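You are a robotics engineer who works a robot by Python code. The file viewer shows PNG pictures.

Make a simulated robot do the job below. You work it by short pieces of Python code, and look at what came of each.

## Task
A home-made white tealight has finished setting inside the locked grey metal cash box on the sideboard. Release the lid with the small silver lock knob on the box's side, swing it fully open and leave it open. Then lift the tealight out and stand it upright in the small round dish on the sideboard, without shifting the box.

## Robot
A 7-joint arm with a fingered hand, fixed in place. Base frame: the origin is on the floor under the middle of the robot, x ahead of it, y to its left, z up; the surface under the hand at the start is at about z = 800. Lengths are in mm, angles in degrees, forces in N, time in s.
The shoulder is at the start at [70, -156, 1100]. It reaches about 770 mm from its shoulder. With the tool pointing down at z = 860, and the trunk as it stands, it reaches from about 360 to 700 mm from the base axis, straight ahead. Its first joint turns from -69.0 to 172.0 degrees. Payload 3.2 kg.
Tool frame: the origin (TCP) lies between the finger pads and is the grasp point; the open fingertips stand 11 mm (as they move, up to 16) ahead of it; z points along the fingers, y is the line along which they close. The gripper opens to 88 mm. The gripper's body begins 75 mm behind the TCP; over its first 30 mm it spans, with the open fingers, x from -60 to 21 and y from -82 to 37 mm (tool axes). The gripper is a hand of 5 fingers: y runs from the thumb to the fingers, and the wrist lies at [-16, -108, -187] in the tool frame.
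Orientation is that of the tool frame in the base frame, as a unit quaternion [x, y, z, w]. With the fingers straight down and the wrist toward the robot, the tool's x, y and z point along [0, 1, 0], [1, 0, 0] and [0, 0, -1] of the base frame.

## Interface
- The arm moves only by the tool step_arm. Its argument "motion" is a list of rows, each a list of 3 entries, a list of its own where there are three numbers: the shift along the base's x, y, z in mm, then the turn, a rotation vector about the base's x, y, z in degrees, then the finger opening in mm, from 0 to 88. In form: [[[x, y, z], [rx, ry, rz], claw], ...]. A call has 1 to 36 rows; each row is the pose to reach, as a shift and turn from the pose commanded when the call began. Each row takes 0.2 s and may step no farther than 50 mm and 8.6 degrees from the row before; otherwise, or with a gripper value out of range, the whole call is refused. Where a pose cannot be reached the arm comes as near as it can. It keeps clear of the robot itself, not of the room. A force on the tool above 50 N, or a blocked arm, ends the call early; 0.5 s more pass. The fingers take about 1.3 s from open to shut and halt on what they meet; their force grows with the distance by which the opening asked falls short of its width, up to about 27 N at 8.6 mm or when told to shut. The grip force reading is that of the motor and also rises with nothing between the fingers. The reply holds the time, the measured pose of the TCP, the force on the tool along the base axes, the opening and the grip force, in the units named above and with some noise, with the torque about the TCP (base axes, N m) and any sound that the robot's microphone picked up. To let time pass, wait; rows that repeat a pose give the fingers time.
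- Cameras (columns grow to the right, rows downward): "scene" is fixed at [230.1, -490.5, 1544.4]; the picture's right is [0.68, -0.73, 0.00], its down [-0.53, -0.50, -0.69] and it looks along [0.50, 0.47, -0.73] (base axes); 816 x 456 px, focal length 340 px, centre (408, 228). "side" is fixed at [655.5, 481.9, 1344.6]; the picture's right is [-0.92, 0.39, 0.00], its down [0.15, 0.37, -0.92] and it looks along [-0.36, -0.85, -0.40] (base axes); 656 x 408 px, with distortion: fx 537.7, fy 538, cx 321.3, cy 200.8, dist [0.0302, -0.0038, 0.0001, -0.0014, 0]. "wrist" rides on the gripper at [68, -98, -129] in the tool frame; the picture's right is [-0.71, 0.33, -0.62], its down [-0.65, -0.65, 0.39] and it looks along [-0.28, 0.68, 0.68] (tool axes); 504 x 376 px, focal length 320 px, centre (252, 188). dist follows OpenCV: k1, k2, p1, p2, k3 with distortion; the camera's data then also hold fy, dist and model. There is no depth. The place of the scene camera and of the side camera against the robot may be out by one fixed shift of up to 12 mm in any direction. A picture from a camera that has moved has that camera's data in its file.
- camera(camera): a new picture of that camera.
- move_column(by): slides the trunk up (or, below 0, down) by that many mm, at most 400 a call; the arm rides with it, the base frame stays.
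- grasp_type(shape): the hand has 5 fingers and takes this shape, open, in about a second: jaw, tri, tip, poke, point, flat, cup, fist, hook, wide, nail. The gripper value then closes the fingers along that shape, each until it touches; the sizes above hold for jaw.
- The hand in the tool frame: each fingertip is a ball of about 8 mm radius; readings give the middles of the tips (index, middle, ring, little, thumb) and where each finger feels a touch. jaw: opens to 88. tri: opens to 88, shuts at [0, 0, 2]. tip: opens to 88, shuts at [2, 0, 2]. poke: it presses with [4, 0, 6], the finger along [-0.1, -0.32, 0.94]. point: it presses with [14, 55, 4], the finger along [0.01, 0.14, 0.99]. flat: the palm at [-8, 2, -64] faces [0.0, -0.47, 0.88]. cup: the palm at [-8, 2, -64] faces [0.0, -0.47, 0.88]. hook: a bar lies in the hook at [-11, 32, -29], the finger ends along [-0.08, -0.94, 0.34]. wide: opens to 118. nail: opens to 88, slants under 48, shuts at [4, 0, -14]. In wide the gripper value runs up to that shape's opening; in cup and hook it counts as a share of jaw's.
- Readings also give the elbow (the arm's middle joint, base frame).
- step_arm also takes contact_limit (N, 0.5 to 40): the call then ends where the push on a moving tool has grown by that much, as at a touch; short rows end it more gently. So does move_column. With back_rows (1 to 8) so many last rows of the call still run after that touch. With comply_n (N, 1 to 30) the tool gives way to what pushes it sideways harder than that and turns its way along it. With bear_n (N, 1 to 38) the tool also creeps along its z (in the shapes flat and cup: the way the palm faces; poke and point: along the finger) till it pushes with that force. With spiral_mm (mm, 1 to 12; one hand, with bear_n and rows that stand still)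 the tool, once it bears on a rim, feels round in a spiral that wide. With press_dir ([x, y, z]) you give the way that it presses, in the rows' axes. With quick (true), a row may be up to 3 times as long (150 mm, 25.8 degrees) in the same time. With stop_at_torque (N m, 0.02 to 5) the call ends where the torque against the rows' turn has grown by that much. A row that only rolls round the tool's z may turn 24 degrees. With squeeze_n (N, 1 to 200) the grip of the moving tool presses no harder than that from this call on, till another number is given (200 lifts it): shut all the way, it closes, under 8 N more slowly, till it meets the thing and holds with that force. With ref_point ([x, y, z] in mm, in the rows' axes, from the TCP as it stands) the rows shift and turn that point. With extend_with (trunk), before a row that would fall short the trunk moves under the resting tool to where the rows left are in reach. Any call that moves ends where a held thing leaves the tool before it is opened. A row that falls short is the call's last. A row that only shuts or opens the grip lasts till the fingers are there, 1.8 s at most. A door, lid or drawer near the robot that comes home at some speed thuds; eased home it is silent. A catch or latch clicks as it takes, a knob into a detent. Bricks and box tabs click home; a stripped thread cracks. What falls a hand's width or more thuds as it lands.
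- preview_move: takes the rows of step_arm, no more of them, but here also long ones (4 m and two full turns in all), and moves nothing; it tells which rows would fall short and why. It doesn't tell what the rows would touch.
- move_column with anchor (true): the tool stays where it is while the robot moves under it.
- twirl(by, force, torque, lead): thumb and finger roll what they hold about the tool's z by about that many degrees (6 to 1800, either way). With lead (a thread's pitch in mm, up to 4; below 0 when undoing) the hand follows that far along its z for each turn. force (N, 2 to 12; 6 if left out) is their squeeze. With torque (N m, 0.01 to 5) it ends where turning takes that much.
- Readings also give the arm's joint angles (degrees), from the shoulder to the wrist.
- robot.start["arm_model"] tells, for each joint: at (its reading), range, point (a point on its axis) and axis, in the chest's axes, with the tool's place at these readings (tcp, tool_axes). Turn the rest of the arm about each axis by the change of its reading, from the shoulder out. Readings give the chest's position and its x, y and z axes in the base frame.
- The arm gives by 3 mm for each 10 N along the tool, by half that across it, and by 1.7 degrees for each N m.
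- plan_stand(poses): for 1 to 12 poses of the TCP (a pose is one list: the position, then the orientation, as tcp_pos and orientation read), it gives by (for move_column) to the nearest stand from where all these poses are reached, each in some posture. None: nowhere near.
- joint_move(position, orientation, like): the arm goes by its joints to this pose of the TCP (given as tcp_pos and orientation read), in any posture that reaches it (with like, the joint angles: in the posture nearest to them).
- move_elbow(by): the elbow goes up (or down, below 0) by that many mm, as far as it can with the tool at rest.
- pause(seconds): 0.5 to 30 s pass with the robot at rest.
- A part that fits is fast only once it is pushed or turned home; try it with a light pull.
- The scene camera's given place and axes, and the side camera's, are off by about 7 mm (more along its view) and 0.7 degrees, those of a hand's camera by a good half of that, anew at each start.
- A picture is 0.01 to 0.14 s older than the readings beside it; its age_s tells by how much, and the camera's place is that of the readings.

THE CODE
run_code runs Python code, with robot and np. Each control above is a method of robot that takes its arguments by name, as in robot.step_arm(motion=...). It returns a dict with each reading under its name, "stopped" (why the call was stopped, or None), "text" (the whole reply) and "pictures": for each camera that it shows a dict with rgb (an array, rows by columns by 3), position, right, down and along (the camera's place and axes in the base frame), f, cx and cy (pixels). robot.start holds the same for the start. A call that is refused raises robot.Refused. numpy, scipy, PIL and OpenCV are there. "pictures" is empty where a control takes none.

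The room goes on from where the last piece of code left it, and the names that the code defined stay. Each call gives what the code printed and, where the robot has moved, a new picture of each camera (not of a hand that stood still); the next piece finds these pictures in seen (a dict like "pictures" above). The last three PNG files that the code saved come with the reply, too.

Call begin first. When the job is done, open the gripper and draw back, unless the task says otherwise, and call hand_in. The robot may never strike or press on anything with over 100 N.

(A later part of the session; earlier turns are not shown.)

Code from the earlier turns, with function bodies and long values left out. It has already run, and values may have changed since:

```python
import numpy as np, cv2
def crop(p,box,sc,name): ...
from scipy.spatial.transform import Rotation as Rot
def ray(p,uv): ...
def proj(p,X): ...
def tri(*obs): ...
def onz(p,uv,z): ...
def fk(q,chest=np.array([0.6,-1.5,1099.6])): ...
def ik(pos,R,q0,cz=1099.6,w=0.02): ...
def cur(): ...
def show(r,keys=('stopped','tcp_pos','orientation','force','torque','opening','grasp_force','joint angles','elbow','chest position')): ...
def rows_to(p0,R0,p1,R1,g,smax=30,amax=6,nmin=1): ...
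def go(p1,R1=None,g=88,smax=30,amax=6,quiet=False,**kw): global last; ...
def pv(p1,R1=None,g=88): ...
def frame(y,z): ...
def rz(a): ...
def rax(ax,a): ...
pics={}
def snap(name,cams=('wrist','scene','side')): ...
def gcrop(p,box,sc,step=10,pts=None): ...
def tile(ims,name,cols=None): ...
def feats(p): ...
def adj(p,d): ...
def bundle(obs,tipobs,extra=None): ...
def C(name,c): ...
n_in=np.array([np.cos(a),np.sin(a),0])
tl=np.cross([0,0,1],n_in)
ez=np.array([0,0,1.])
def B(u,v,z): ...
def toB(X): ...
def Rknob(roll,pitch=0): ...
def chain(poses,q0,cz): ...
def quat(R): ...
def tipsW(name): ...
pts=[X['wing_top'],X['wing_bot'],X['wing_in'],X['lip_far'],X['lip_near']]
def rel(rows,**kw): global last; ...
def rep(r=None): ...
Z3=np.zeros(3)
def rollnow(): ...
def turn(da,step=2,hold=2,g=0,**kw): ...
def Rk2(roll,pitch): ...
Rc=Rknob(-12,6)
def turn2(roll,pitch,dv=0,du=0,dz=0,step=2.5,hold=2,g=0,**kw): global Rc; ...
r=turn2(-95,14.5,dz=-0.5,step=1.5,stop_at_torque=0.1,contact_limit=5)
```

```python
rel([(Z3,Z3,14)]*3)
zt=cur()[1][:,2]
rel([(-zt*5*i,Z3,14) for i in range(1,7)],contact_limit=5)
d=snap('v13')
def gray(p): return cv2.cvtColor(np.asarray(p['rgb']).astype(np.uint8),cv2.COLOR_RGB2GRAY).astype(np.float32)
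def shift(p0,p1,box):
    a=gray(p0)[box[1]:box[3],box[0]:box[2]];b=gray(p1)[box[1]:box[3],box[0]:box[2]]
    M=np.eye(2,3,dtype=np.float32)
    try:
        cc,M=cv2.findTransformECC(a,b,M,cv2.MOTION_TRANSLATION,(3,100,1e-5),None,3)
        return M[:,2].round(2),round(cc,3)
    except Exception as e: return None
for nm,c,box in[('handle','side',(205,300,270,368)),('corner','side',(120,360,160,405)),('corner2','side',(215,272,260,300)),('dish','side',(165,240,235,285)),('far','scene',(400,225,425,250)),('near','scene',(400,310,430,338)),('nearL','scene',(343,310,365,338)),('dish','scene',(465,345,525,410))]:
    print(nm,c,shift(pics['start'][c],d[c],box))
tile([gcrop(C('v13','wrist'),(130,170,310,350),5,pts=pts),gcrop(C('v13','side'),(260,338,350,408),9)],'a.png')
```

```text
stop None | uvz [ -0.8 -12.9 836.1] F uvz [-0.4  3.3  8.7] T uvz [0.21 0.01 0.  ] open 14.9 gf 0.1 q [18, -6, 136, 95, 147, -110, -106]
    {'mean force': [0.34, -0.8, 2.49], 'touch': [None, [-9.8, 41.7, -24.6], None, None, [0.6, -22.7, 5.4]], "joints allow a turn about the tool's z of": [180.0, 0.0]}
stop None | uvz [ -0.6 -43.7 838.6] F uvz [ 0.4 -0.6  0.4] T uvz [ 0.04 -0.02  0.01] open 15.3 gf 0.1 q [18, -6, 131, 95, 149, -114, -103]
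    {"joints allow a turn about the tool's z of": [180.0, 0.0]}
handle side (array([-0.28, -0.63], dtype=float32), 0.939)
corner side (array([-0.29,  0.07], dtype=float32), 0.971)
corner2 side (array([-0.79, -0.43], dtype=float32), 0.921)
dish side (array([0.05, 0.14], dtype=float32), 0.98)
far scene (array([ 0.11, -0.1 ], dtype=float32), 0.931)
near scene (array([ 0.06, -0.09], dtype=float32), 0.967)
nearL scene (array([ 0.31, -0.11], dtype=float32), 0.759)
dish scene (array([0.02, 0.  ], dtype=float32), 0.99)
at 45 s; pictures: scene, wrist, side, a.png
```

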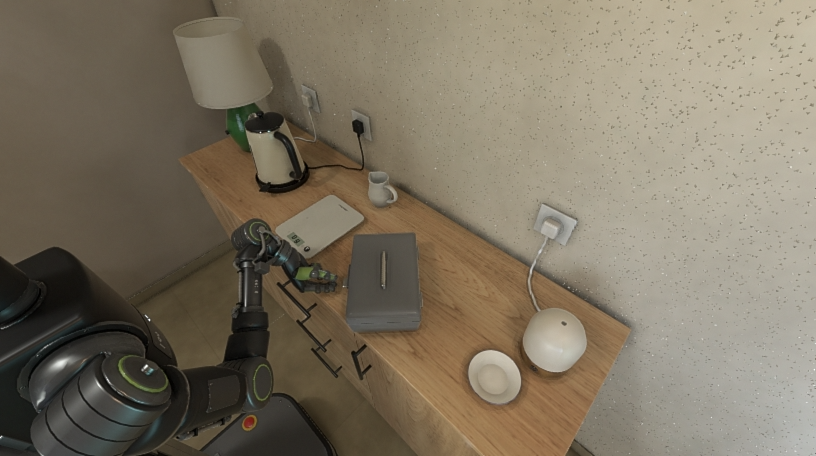

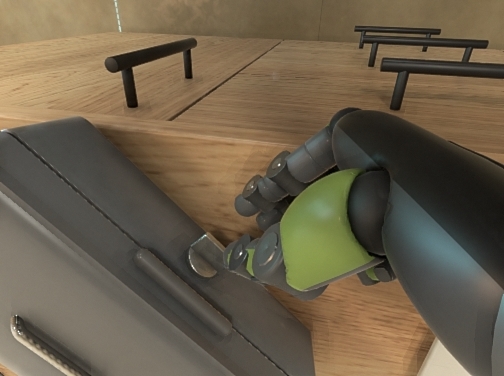

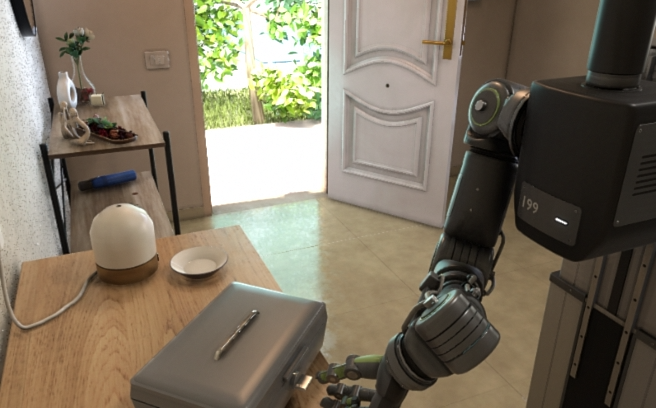

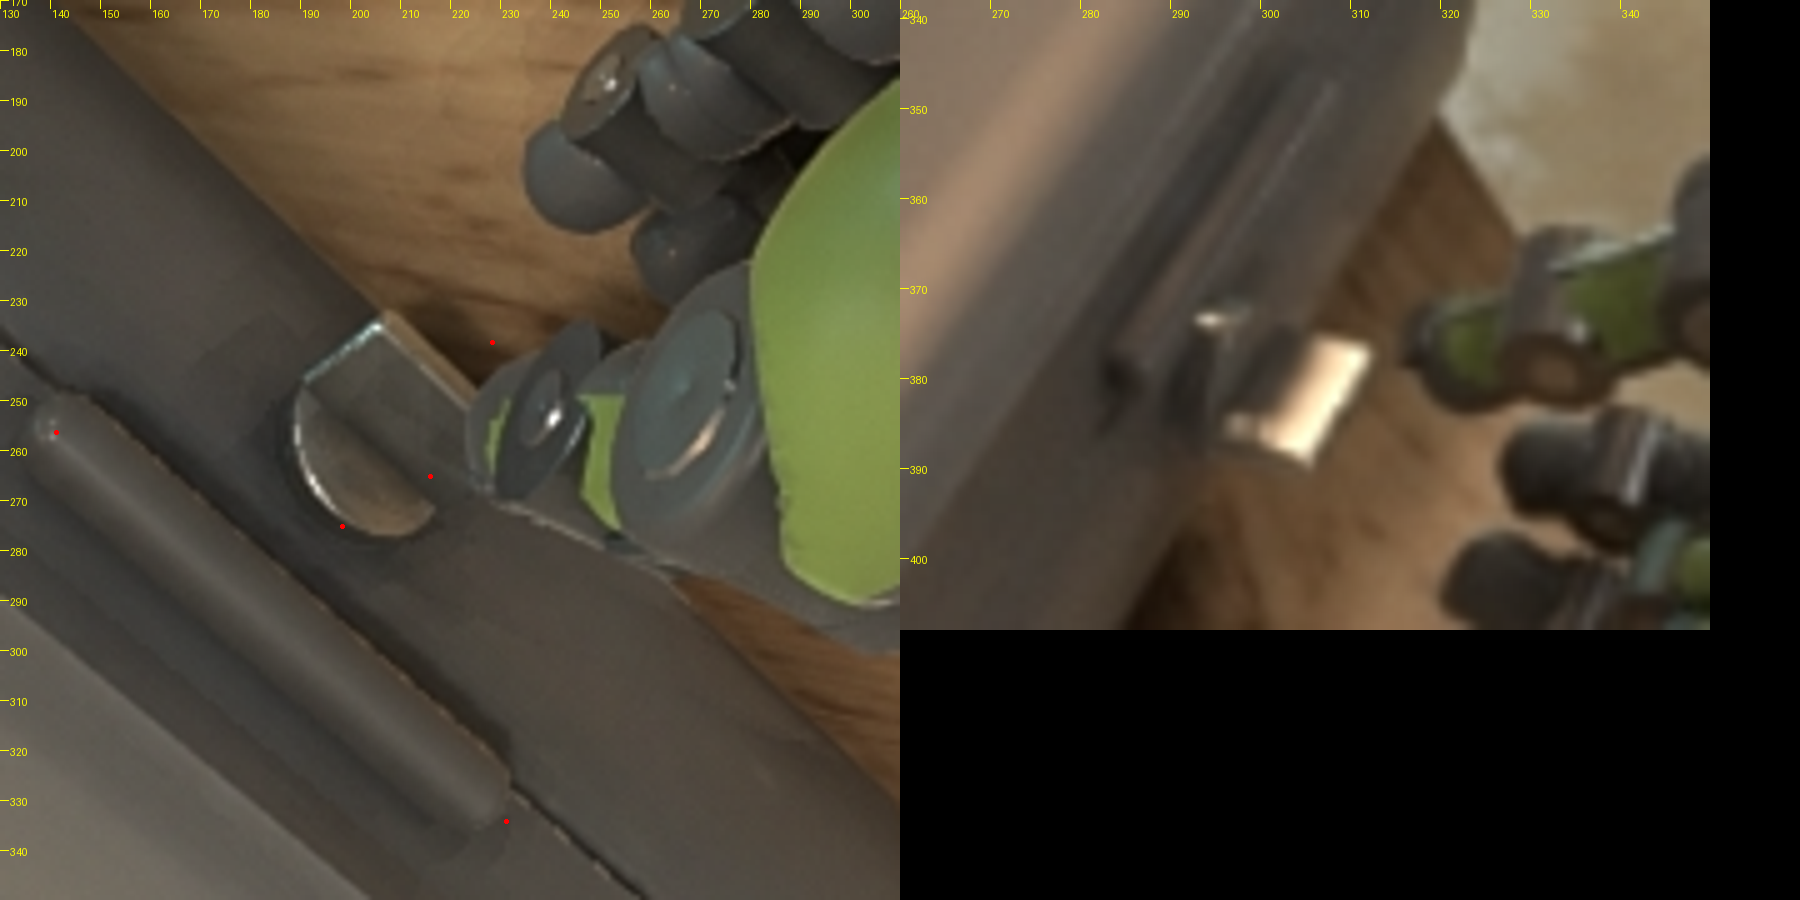

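```python
def onplane(p,uv,nrm,pt):
    o,d=ray(p,uv);t=(pt-o)@nrm/(d@nrm);return toB(o+t*d)
w=C('v6','wrist');w7=C('v7','wrist');w13=C('v13','wrist')
for v in(3,5,7):
    print(v,'seam',[onplane(w,uv,n_in,B(0,v,0)) for uv in[(160,156),(62,266)]],[onplane(w13,uv,n_in,B(0,v,0)) for uv in[(135,241),(250,342)]],onplane(C('v3','wrist'),(177,194),n_in,B(0,v,0)),onplane(C('v1','wrist'),(146.7,183),n_in,B(0,v,0)))
print('hinges',[onplane(C('start','scene'),uv,ez,B(0,0,858)) for uv in[(418.2,247.5),(418.4,259),(421.3,292.5),(421.7,306.5)]])
print('lip underside',[onplane(w,uv,n_in,B(0,1,0)) for uv in[(144,180),(84,249)]],[onplane(w7,uv,n_in,B(0,1,0)) for uv in[(246,227),(235,250)]])
tile([gcrop(C('v6','wrist'),(0,80,230,376),3,20),gcrop(C('v13','wrist'),(0,100,330,376),3,20)],'a.png')
Hv,Hz=171.,857.
def lidpose(th,rel_,r,h,wd,yaw=0,u=-22):
    t=np.radians(th);er=-np.cos(t)*n_in+np.sin(t)*ez;eh=np.sin(t)*n_in+np.cos(t)*ez
    T=B(u,Hv,Hz)+r*er+h*eh
    R=rz(yaw)@rax(tl,th+rel_)@frame(ez,n_in)
    return T-R@np.array([0,-(wd/2+8),2]),R
for yaw in(0,20):
  for cz in(1050,1130,1200):
    for nm,q0 in(('up',[120,10,70,110,90,90,-40]),('up2',[100,10,60,100,-90,-90,130]),('dn',[15,20,115,100,72,-96,110])):
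        o=chain([lidpose(th,35-th*35/110,165,-7,40,yaw) for th in(0,20,45,70,90,110)],q0,cz)
        print(yaw,cz,nm,[(float(x[1]),x[2]) for x in o],o[0][0],o[-1][0],o[0][3])
```

```text
3 seam [array([ 62.7,   3. , 854.1]), array([-46.3,   3. , 854.2])] [array([-41.1,   3. , 853.4]), array([ 51.5,   3. , 853.5])] [ 44.5   3.  856.5] [ 48.2   3.  854.5]
5 seam [array([ 64.3,   5. , 853.8]), array([-45.8,   5. , 853.9])] [array([-40.9,   5. , 851.7]), array([ 53. ,   5. , 851.8])] [ 44.8   5.  853.7] [ 50.    5.  850.5]
7 seam [array([ 66. ,   7. , 853.4]), array([-45.2,   7. , 853.6])] [array([-40.7,   7. , 850.1]), array([ 54.5,   7. , 850.2])] [ 45.    7.  850.9] [ 51.7   7.  846.5]
hinges [array([ 88.1, 174.6, 858. ]), array([ 49.9, 173.3, 858. ]), array([-49.9, 175.2, 858. ]), array([-87. , 174.1, 858. ])]
lip underside [array([ 33.5,   1. , 857.4]), array([-32.3,   1. , 857.6])] [array([ 35.1,   1. , 858.2]), array([ 13.7,   1. , 858. ])]
0 1050 up [(0.1, 5), (0.0, 19), (0.0, 24), (0.0, 29), (0.0, 30), (0.3, 22)] [123, -16, 36, 111, 72, 109, -19] [115, 17, 55, 24, 111, 90, -133] [[278, -72, 1160], [304, 71, 893]]
0 1050 up2 [(0.1, 1), (0.0, 18), (0.0, 24), (0.0, 29), (0.0, 30), (0.3, 21)] [120, -12, 38, 111, -112, -113, 159] [115, 17, 55, 24, -69, -90, 47] [[288, -87, 1152], [305, 71, 893]]
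0 1050 dn [(0.0, 16), (0.0, 9), (14.3, 0), (59.4, 0), (88.6, 0), (124.6, 0)] [8, 5, 130, 111, 96, -97, 68] [84, 4, 147, 41, 164, -112, 45] [[125, -158, 806], [304, 71, 893]]
0 1130 up [(0.1, 2), (0.0, 15), (0.0, 27), (0.0, 31), (0.0, 39), (0.0, 35)] [104, -17, 30, 99, 64, 113, -16] [113, 27, 55, 44, 107, 80, -123] [[302, -69, 1163], [304, 71, 893]]
0 1130 up2 [(0.1, 0), (0.1, 12), (0.0, 27), (0.0, 32), (0.0, 40), (0.0, 34)] [102, -15, 32, 99, -119, -115, 163] [113, 27, 56, 44, -73, -80, 57] [[306, -78, 1158], [305, 71, 893]]
0 1130 dn [(0.0, 18), (0.0, 12), (0.1, 0), (35.0, 0), (79.1, 0), (122.3, 0)] [6, 7, 129, 99, 96, -97, 83] [71, 6, 147, 49, 164, -109, 51] [[115, -166, 884], [304, 71, 893]]
0 1200 up [(0.1, 0), (0.0, 12), (0.0, 29), (0.0, 40), (0.0, 46), (0.0, 42)] [86, -16, 27, 84, 55, 115, -17] [107, 29, 55, 49, 104, 72, -119] [[303, -75, 1159], [304, 71, 893]]
0 1200 up2 [(0.1, 0), (0.1, 7), (0.0, 28), (0.0, 40), (0.0, 45), (0.0, 42)] [86, -16, 27, 84, -126, -115, 163] [107, 30, 57, 49, -77, -73, 61] [[304, -77, 1158], [305, 71, 893]]
0 1200 dn [(0.0, 17), (0.0, 15), (0.1, 4), (21.1, 0), (73.0, 0), (118.8, 0)] [7, 6, 126, 84, 98, -97, 96] [62, 7, 147, 52, 164, -103, 56] [[119, -161, 955], [304, 71, 893]]
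20 1050 up [(0.1, 8), (0.0, 10), (0.0, 18), (0.0, 31), (0.0, 36), (0.8, 16)] [126, -9, 32, 126, 49, 106, -15] [112, 16, 68, 19, 104, 89, -155] [[280, -102, 1175], [269, 11, 893]]
20 1050 up2 [(0.1, 3), (0.0, 10), (0.0, 18), (0.0, 31), (0.0, 36), (0.8, 15)] [121, -2, 35, 126, -138, -112, 159] [112, 15, 65, 18, -73, -89, 25] [[294, -132, 1160], [269, 11, 893]]
20 1050 dn [(0.0, 18), (0.1, 10), (5.2, 0), (66.8, 0), (106.5, 0), (139.3, 0)] [13, 29, 123, 126, 116, -91, 74] [82, 3, 147, 44, 164, -109, 29] [[138, -256, 831], [269, 11, 893]]
20 1130 up [(0.1, 3), (0.0, 17), (0.0, 16), (0.0, 29), (0.0, 40), (0.0, 27)] [106, -10, 27, 113, 41, 112, -13] [111, 27, 60, 42, 108, 77, -144] [[310, -99, 1173], [269, 11, 893]]
20 1130 up2 [(0.1, 0), (0.1, 17), (0.0, 16), (0.0, 30), (0.0, 40), (0.0, 38)] [103, -5, 29, 113, -145, -115, 163] [111, 27, 59, 42, -71, -77, 36] [[315, -120, 1164], [269, 11, 893]]
20 1130 dn [(0.0, 27), (0.0, 17), (0.2, 0), (54.7, 0), (99.0, 0), (135.2, 0)] [9, 29, 120, 113, 110, -88, 88] [69, 5, 147, 52, 164, -105, 35] [[122, -254, 906], [269, 11, 893]]
20 1200 up [(0.1, 1), (0.0, 16), (0.0, 20), (0.0, 33), (0.0, 44), (0.0, 31)] [89, -9, 24, 99, 32, 114, -15] [107, 29, 55, 47, 109, 68, -141] [[314, -108, 1169], [269, 11, 893]]
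20 1200 up2 [(0.1, 1), (0.1, 13), (0.0, 20), (0.0, 33), (0.0, 44), (0.0, 44)] [88, -8, 24, 99, -149, -114, 164] [106, 29, 55, 47, -72, -68, 39] [[314, -109, 1168], [269, 11, 893]]
20 1200 dn [(0.0, 29), (0.0, 25), (0.1, 4), (46.2, 0), (92.2, 0), (130.2, 0)] [8, 25, 118, 99, 106, -85, 100] [60, 6, 147, 54, 164, -99, 40] [[116, -240, 969], [269, 11, 893]]
at 45 s; pictures: a.png
```

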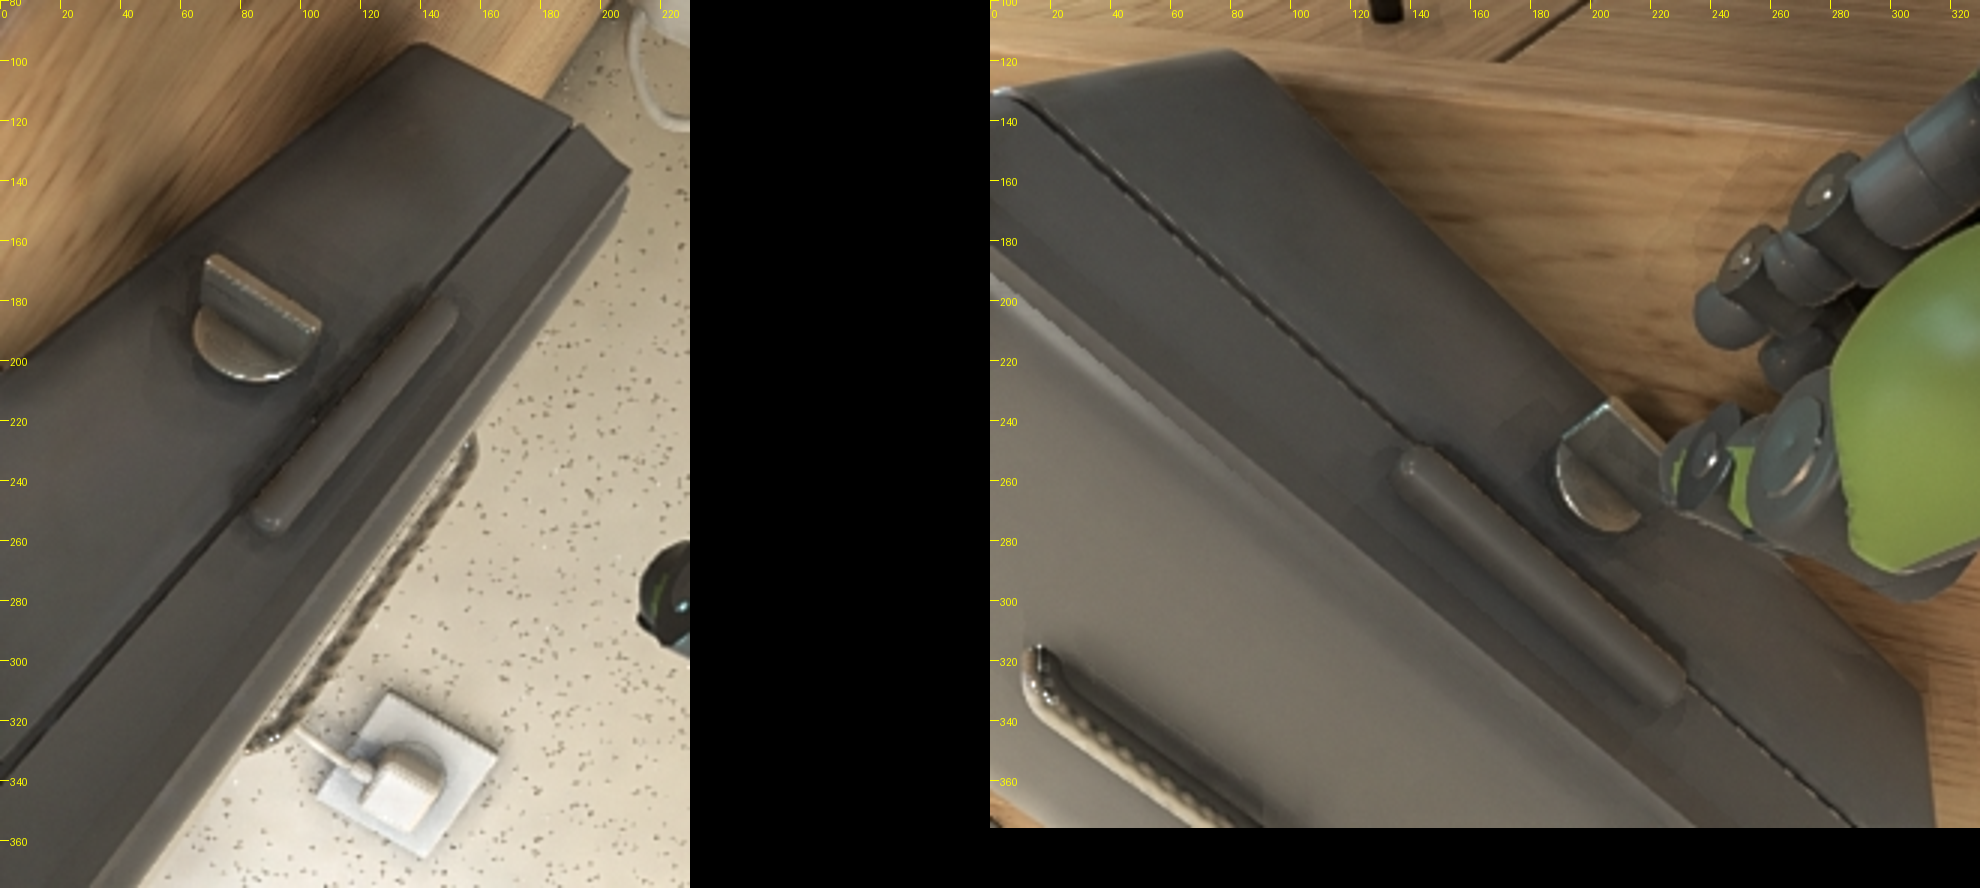

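```python
Hv,Hz=172.,854.
go(B(0,-55,890),Rk2(-70,12),g=30,smax=15,amax=5,quiet=True);rep()
go(B(0,-45,970),Rknob(0,10),g=40,quiet=True);rep()
last=robot.move_column(by=75);rep()
go([450,0,1075],Rknob(0,10),g=40,quiet=True);rep()
Rm=rz(10)@rax(tl,70)@frame(ez,n_in)
print(chain([(np.array([450,-20,1090.]),Rm)],[130,20,65,120,90,90,-60],1203))
```

```text
stop None | uvz [  1.  -55.1 890.1] F uvz [0.4 0.2 0.2] T uvz [ 0.03  0.   -0.01] open 30.5 gf 0.1 q [10, -6, 131, 113, 139, -106, -93]
    {"joints allow a turn about the tool's z of": [160.0, 0.0]}
stop None | uvz [ -2.2 -45.5 970.5] F uvz [0.5 0.4 0.5] T uvz [-0.    0.04  0.  ] open 38.2 gf 0.0 q [-3, 9, 128, 132, 117, -72, -32]
    {"joints allow a turn about the tool's z of": [100.0, -40.0]}
stop None | uvz [  -1.3  -44.5 1043.7] F uvz [-0.2 -0.4  0.3] T uvz [-0.01  0.01 -0.02] open 38.2 gf 0.0 q [-4, 9, 128, 132, 116, -71, -32]
stop None | uvz [  12.1  -39.3 1074.8] F uvz [-0.3  0.1  0.1] T uvz [-0.02  0.02  0.03] open 38.2 gf 0.1 q [1, 4, 129, 132, 120, -73, -39]
    {"joints allow a turn about the tool's z of": [100.0, -30.0]}
[([142, 13, 56, 122, 82, 88, -48], np.float64(0.0), 22, [[236, -188, 1388], [305, 61, 1229]])]
at 52 s; pictures: scene, wrist, side
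```

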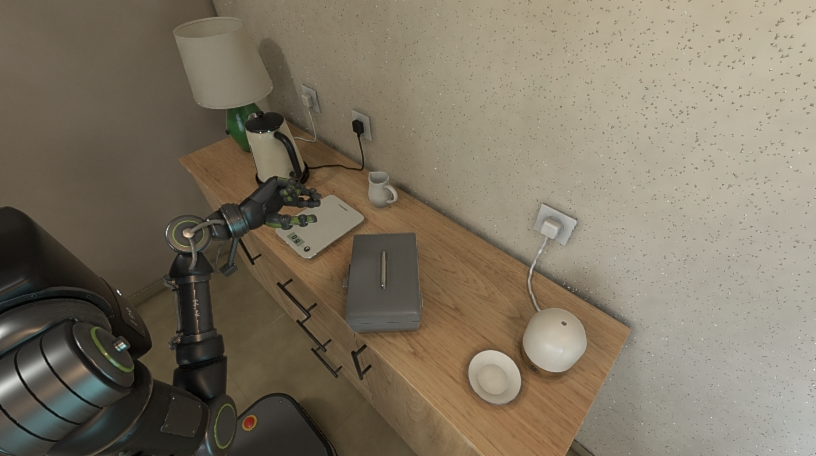

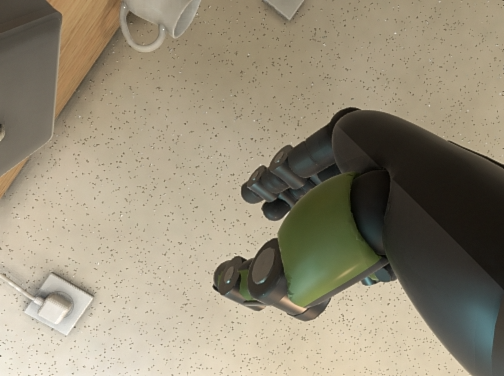

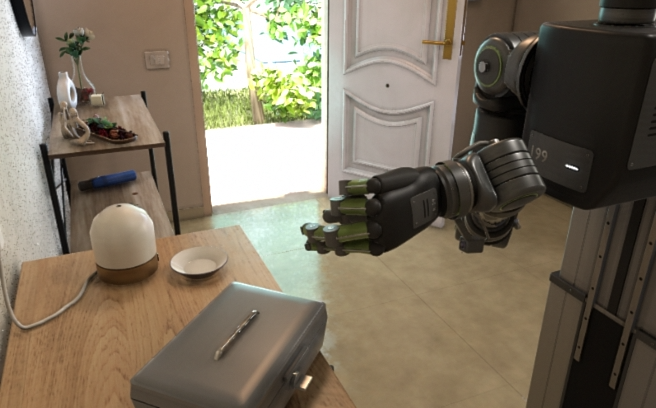

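```python
snap('v14')
try:
    last=robot.joint_move(position=[450,-20,1090],orientation=quat(Rm),like=[142,13,56,122,82,88,-48]);rep()
except robot.Refused as e: print('refused',e)
for cz in(980,1020):
  for yaw in(5,12):
    o=chain([lidpose(th,38-th*38/110,165,-7,40,yaw) for th in(0,20,45,70)],[120,10,70,110,90,90,-40],cz)
    print(yaw,cz,[(float(x[1]),x[2]) for x in o],o[0][0],o[-1][0],o[0][3])
```

```text
stop None | uvz [   0.9  -25.9 1091. ] F uvz [-0.4 -0.8 -0.1] T uvz [-0.01  0.01 -0.04] open 38.5 gf 0.1 q [141, 13, 56, 122, 81, 88, -48]
5 980 [(0.0, 13), (0.0, 19), (0.0, 22), (0.0, 26)] [141, -9, 41, 122, 72, 102, -26] [143, 34, 58, 89, 89, 89, -97] [[240, -101, 1155], [296, 55, 901]]
12 980 [(0.0, 15), (0.0, 15), (0.0, 24), (0.0, 28)] [142, -5, 40, 128, 63, 100, -25] [141, 38, 62, 91, 86, 87, -103] [[239, -116, 1161], [284, 34, 901]]
5 1020 [(0.1, 10), (0.0, 20), (0.0, 24), (0.0, 29)] [132, -11, 38, 119, 69, 104, -22] [141, 36, 56, 95, 86, 86, -92] [[264, -91, 1165], [296, 55, 901]]
12 1020 [(0.1, 12), (0.0, 15), (0.0, 24), (0.0, 30)] [133, -9, 37, 124, 61, 102, -20] [140, 40, 59, 97, 84, 83, -98] [[263, -103, 1171], [284, 34, 901]]
at 57 s; pictures: scene, wrist, side
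```

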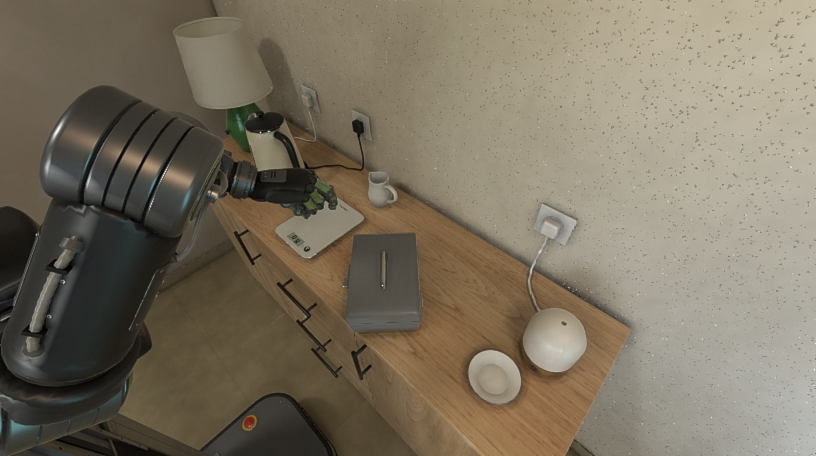

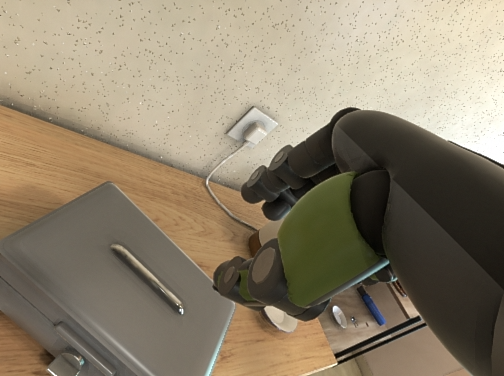

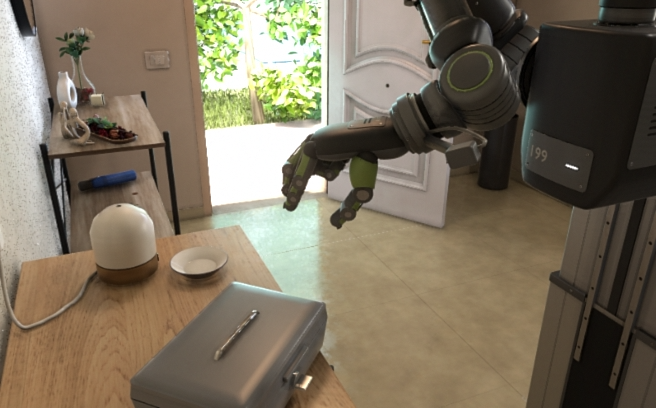

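```python
snap('v15')
last=robot.move_column(by=-120);rep()
last=robot.move_column(by=-60,anchor=True);rep();print(last['chest position'])
YAW=8;WD=48
p1,R1=lidpose(0,38,205,20,WD,YAW,-23)
pv(p1,R1,WD)
go(p1,R1,g=WD,smax=15,amax=4,quiet=True);rep()
def tips():
    p,R=cur();return [toB(p+R@np.array(last['fingertips'][i])) for i in range(5)]
print(tips())
p1,R1=lidpose(0,38,195,-7,WD,YAW,-23)
pv(p1,R1,WD)
go(p1,R1,g=WD,smax=8,amax=4,quiet=True,contact_limit=4);rep();print(tips())
d=snap('v16')
tile([gcrop(C('v16','wrist'),(130,170,310,350),5,pts=pts+tipsW('v16')),gcrop(C('v16','side'),(260,318,370,408),8,pts=tipsW('v16'))],'a.png')
```

```text
stop None | uvz [  0.5 -27.1 971.5] F uvz [-0.3  0.7 -0.3] T uvz [-0.01 -0.01 -0.02] open 38.5 gf 0.1 q [142, 12, 56, 122, 82, 88, -48]
stop None | uvz [  0.4 -27.5 971.4] F uvz [0.5 1.5 0.1] T uvz [-0.02  0.01  0.02] open 38.5 gf 0.0 q [148, 17, 60, 119, 87, 90, -58]
[0.2, -0.3, 1026.0]
every row is in reach
fingertips at the last pose, as now bent (base frame): [[464.0, -47.0, 918.0], [454.0, -63.0, 919.0], [395.0, -41.0, 925.0], [382.0, -49.0, 926.0], [432.0, -34.0, 876.0]]
stop None | uvz [-21.  -13.9 897.8] F uvz [0.1 0.1 0.3] T uvz [0.01 0.03 0.01] open 47.2 gf 0.0 q [139, -14, 45, 124, 74, 105, -22]
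    {"joints allow a turn about the tool's z of": [230.0, -50.0]}
[array([ -9. ,   5.5, 920.6]), array([-27. ,   8.6, 921.3]), array([-53.7, -51.2, 923.8]), array([-69.8, -54.4, 924.2]), array([-23.6, -30.9, 871.7])]
every row is in reach
fingertips at the last pose, as now bent (base frame): [[473.0, -55.0, 897.0], [463.0, -70.0, 898.0], [401.0, -47.0, 900.0], [389.0, -56.0, 902.0], [436.0, -39.0, 848.0]]
stop None | uvz [-19.9  -5.3 874.2] F uvz [-0.2  0.4 -0.5] T uvz [0.06 0.02 0.  ] open 47.2 gf 0.1 q [135, -15, 42, 122, 73, 103, -20]
    {"joints allow a turn about the tool's z of": [230.0, -60.0]}
[array([ -7.6,  14.4, 896.7]), array([-25.7,  17.5, 897.5]), array([-52.5, -42.2, 900.9]), array([-68.5, -45.3, 901.5]), array([-22.8, -22.6, 848.3])]
at 65 s; pictures: scene, wrist, side, a.png
```

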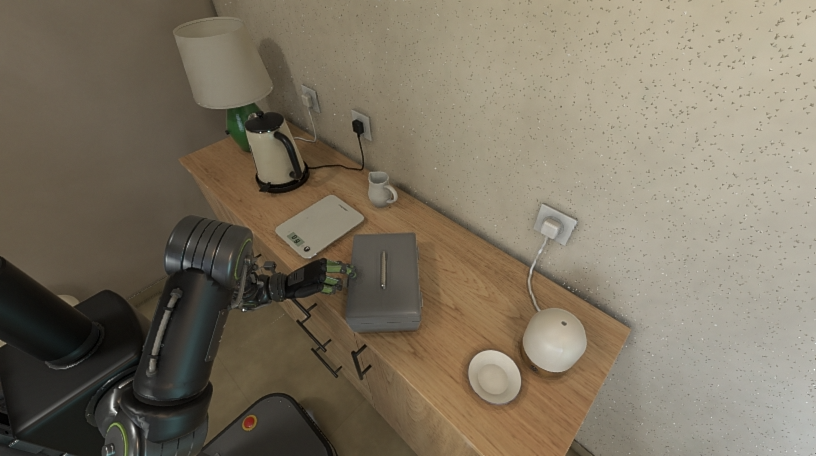

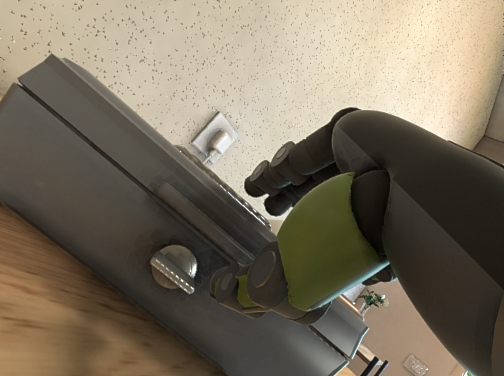

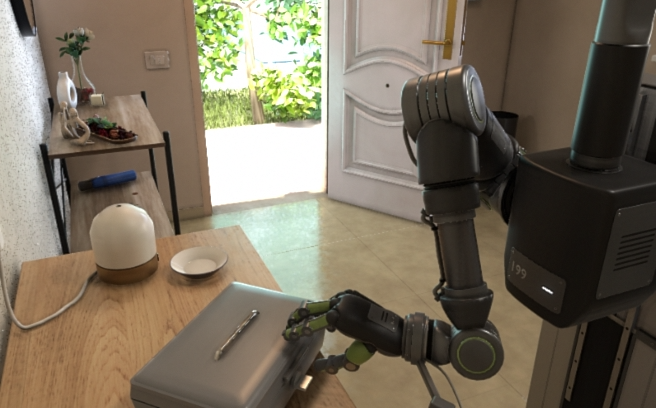

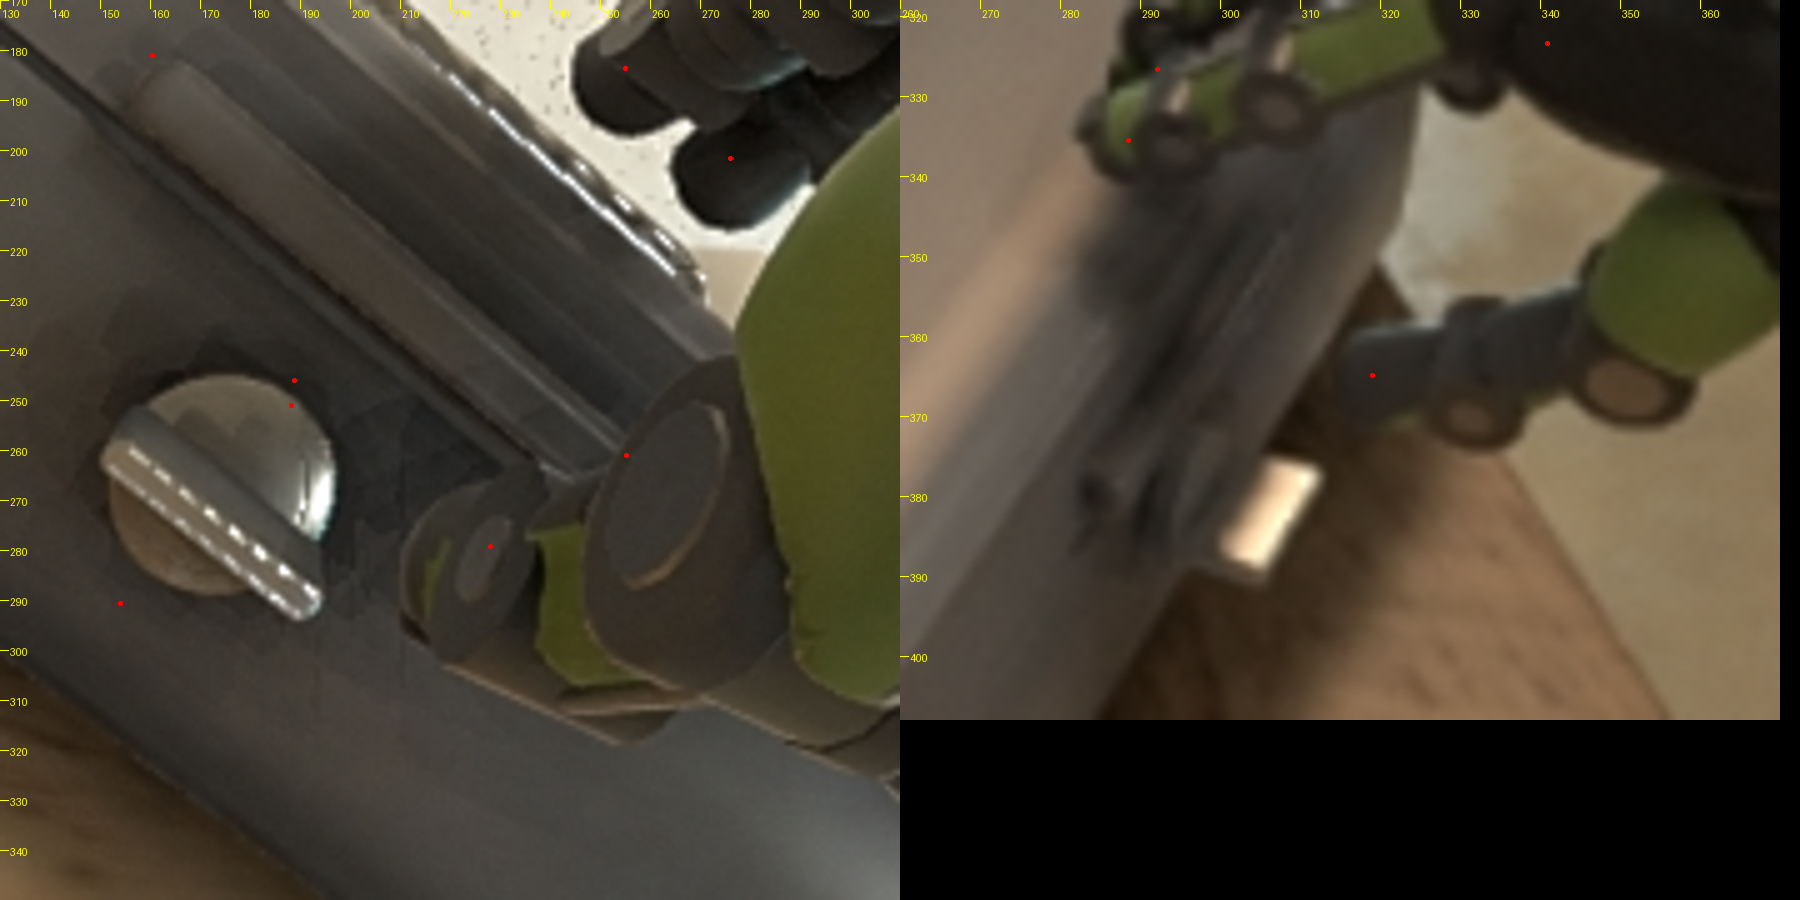

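```python
def touches(r=None):
    r=r or last;t=r.get('touch')
    if not t:return None
    p,R=cur();return [None if x is None else toB(p+R@np.array(x)).tolist() for x in t]
def mF(r=None):
    r=r or last;mf=np.array(r.get('mean force',r['force']));return np.round([mf@tl,mf@n_in,mf[2]],2)
def mv(du=0,dv=0,dz=0,g=None,step=4,hold=2,**kw):
    dp=du*tl+dv*n_in+dz*ez;n=max(1,int(np.ceil(np.linalg.norm(dp)/step)));g=WD if g is None else g
    global last
    last=robot.step_arm(motion=[[(dp*i/n).tolist(),[0,0,0],g] for i in range(1,n+1)]+[[dp.tolist(),[0,0,0],g]]*hold,**kw)
    t=tips();print('stop',last['stopped'],'tcp',toB(last['tcp_pos']),'thumb',t[4],'mid',t[1],'F',mF(),'open',last['opening'],'touch',touches(),last.get('heard',''))
    return last
mv(dv=10,dz=-2.5,contact_limit=2.5)
for k in range(3):
    if last['stopped'] or last.get('touch'):break
    mv(dv=3 if k<2 else 2,step=1.5,hold=3,contact_limit=2)
```

```text
stop None tcp [-21.2   3.7 871.9] thumb [-24.1 -13.6 846. ] mid [-27.1  26.5 895.1] F [-0.12  0.46  0.11] open 47.2 touch None 
stop None tcp [-20.7   6.7 872.7] thumb [-23.6 -10.7 846.8] mid [-26.5  29.4 895.9] F [-0.24  0.08 -0.12] open 47.2 touch None 
stop None tcp [-22.3   9.2 870.9] thumb [-25.2  -8.1 845. ] mid [-28.1  32.  894.1] F [-0.18 -0.16  0.29] open 47.2 touch None 
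stop None tcp [-21.2  11.1 872.9] thumb [-24.1  -6.2 847. ] mid [-27.   33.9 896.1] F [ 0.35  0.39 -0.27] open 47.2 touch None
at 70 s; pictures: scene, wrist, side
```

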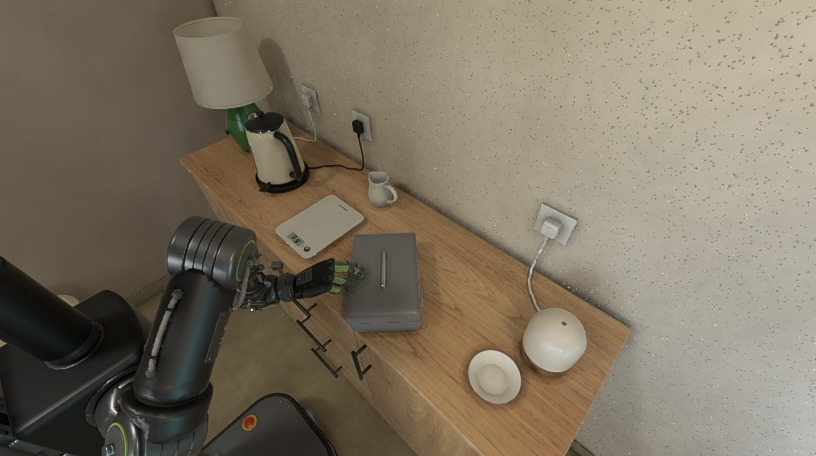

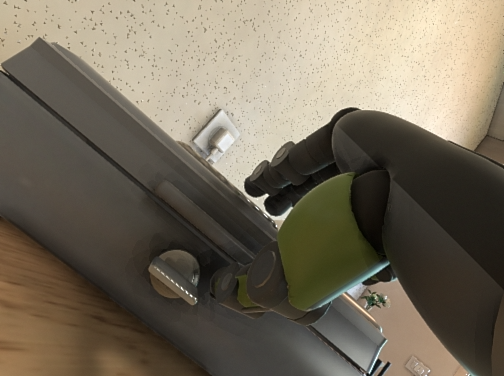

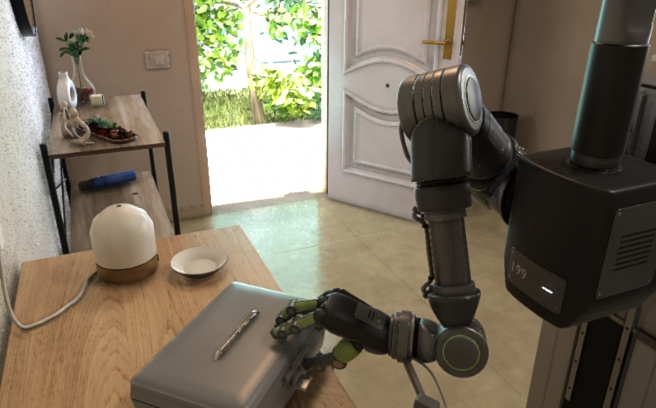

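```python
for k in range(4):
    mv(dv=1,step=1,hold=3,contact_limit=2)
    if last['stopped'] or last.get('touch'):break
```

```text
stop None tcp [-19.2  12.5 871.4] thumb [-22.1  -4.8 845.5] mid [-25.1  35.3 894.6] F [-0.14  0.22  0.15] open 47.2 touch None 
stop None tcp [-19.   13.  870.9] thumb [-21.9  -4.3 845. ] mid [-24.9  35.8 894.1] F [ 0.26 -0.53 -0.13] open 47.2 touch None 
stop None tcp [-20.7  14.3 870.9] thumb [-23.6  -3.  845. ] mid [-26.6  37.1 894.1] F [-0.14 -0.09 -0.07] open 47.2 touch None 
stop None tcp [-20.1  15.1 871.1] thumb [-23.3  -3.7 845.2] mid [-25.9  37.8 894.3] F [ 0.31 -0.7   0.04] open 47.8 touch [None, None, None, None, [-22.2, 4.6, 845.2]]
at 74 s; pictures: scene, wrist, side
```

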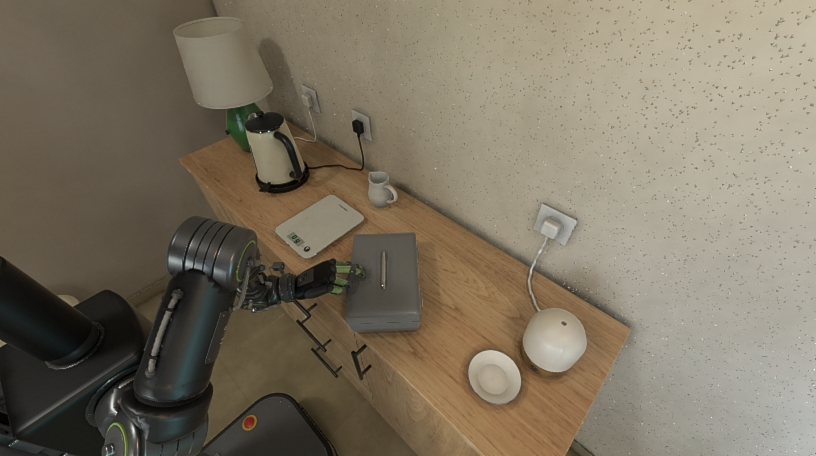

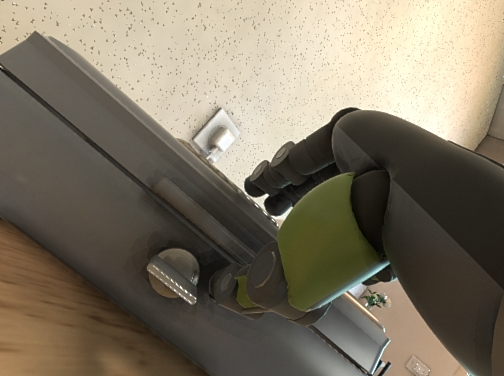

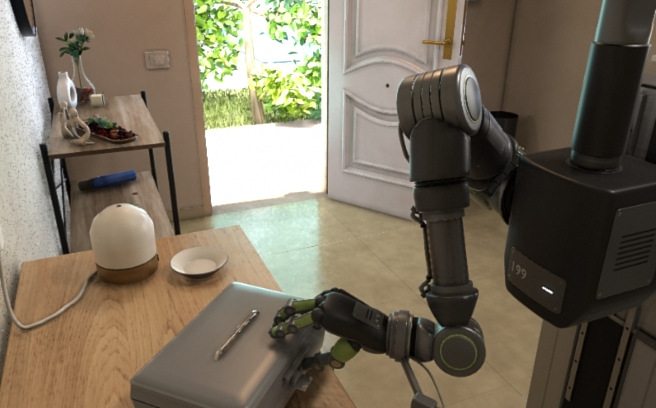

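```python
mv(dv=-0.4,dz=6,step=1.5,hold=3,contact_limit=4)
if not last['stopped']: mv(dv=0.2,dz=8,step=1.5,hold=3,contact_limit=4)
d=snap('v17')
tile([gcrop(C('v17','wrist'),(0,20,310,350),3,20),gcrop(C('v17','side'),(120,270,370,408),4,20)],'a.png')
```

```text
stop None tcp [-19.6  15.  878.9] thumb [-22.2  -4.7 851.5] mid [-25.4  37.8 902.1] F [ 0.11 -2.27 -2.74] open 48.9 touch [None, None, None, None, [-23.0, -0.1, 854.5]] 
stop None tcp [-20.2  14.9 885. ] thumb [-22.7  -3.3 858.5] mid [-26.1  37.7 908.2] F [-0.52 -3.64 -3.32] open 46.4 touch [None, None, None, None, [-25.8, 0.3, 858.3]]
at 78 s; pictures: scene, wrist, side, a.png
```

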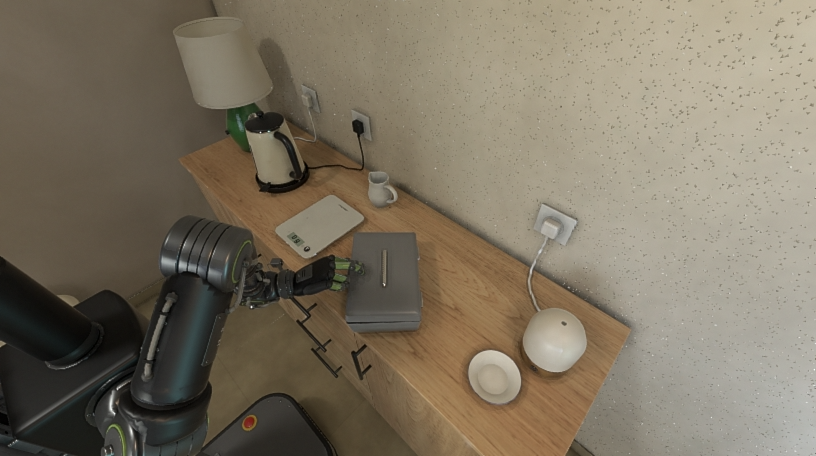

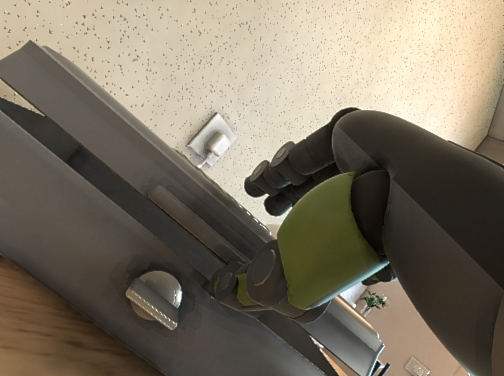

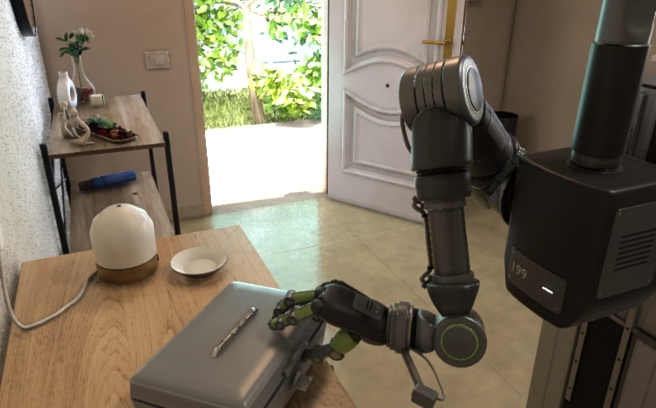

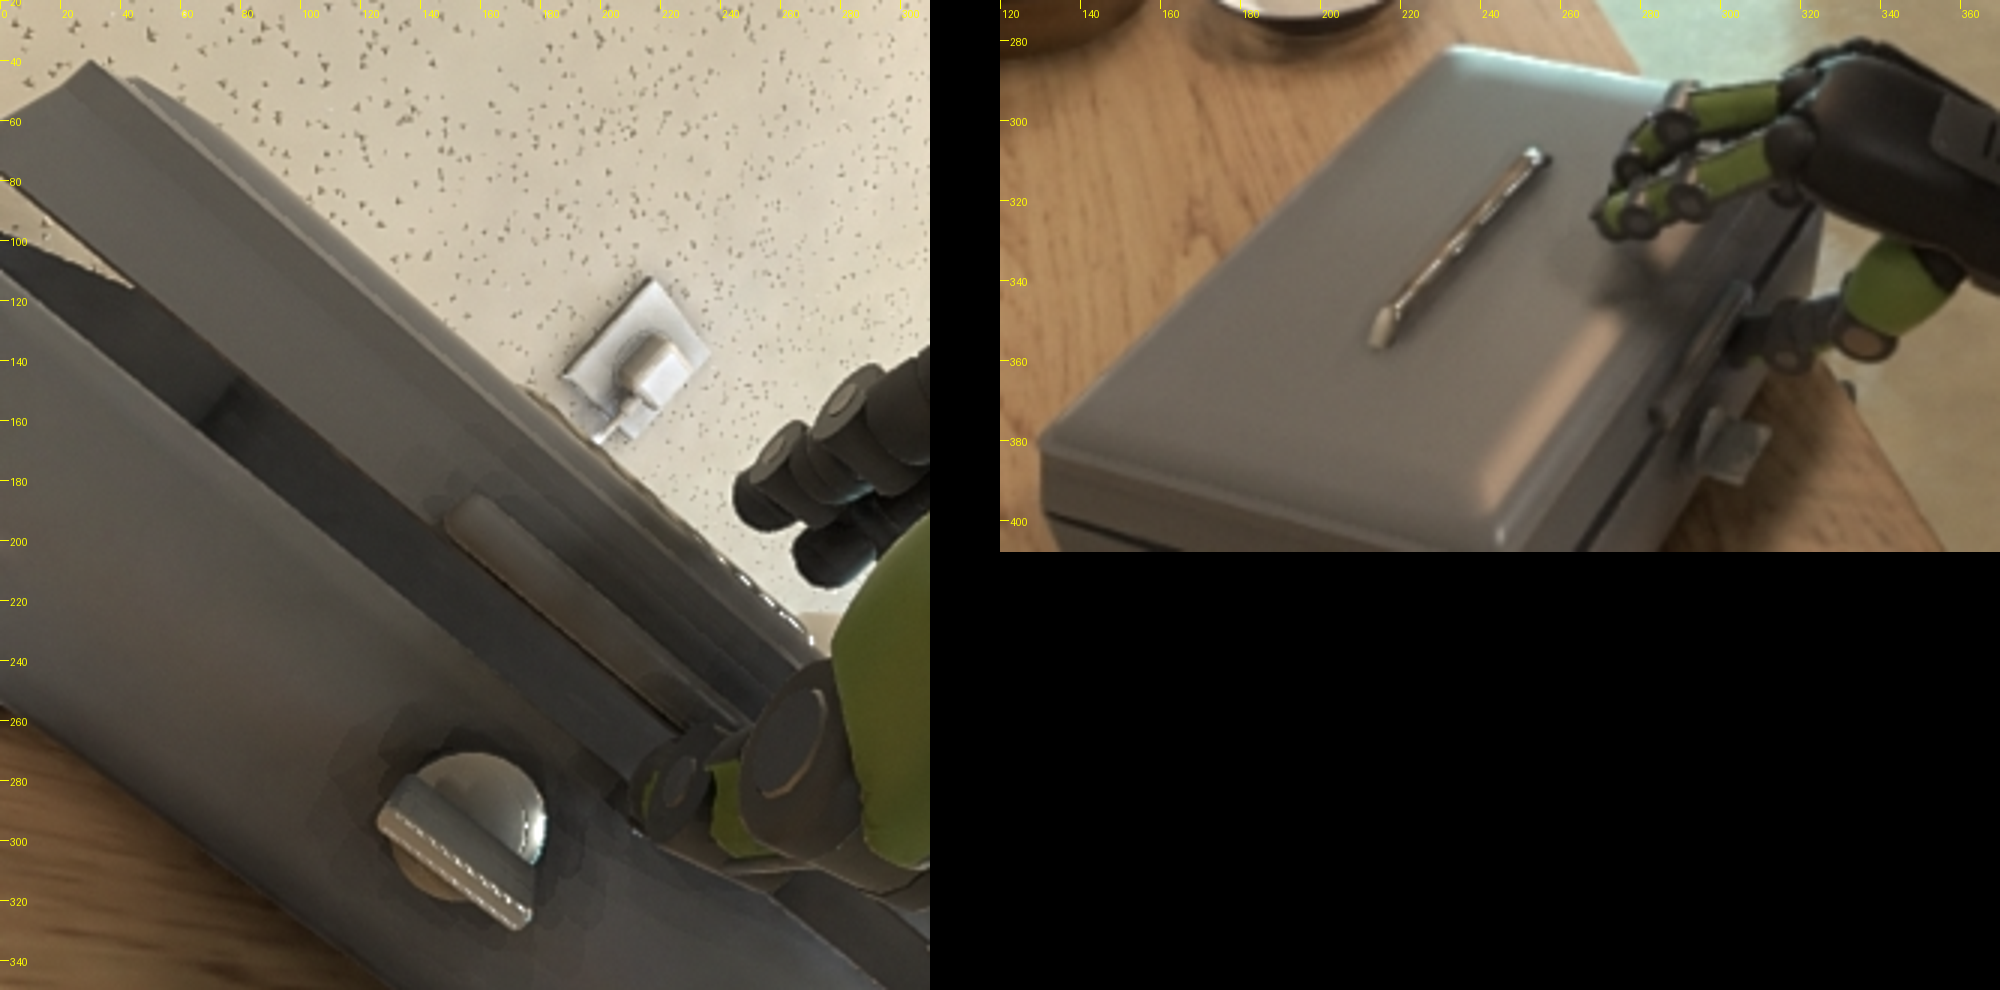

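```python
def boxshift(d):
    for nm,c,box in[('backcorner','side',(122,395,150,408)),('nearR','scene',(405,322,428,338)),('nearL','scene',(346,324,365,338))]:
        print(nm,c,shift(pics['start'][c],d[c],box),end=' | ')
    print()
mv(dv=0.5,dz=12,step=2,hold=3,contact_limit=4)
d=snap('v18');boxshift(d)
tile([gcrop(C('v18','wrist'),(100,170,310,376),5,20,pts=tipsW('v18')),gcrop(C('v18','side'),(260,300,370,408),8,20,pts=tipsW('v18'))],'a.png')
```

```text
stop None tcp [-20.9  18.4 895.9] thumb [-23.7  -0.4 868.9] mid [-26.7  41.1 919.2] F [ 0.79 -0.11 -1.91] open 47.4 touch [None, None, None, None, [-23.2, 0.3, 875.5]] 
backcorner side (array([-1.08, -1.19], dtype=float32), 0.972) | nearR scene (array([0.5 , 0.03], dtype=float32), 0.584) | nearL scene None |
at 80 s; pictures: scene, wrist, side
```

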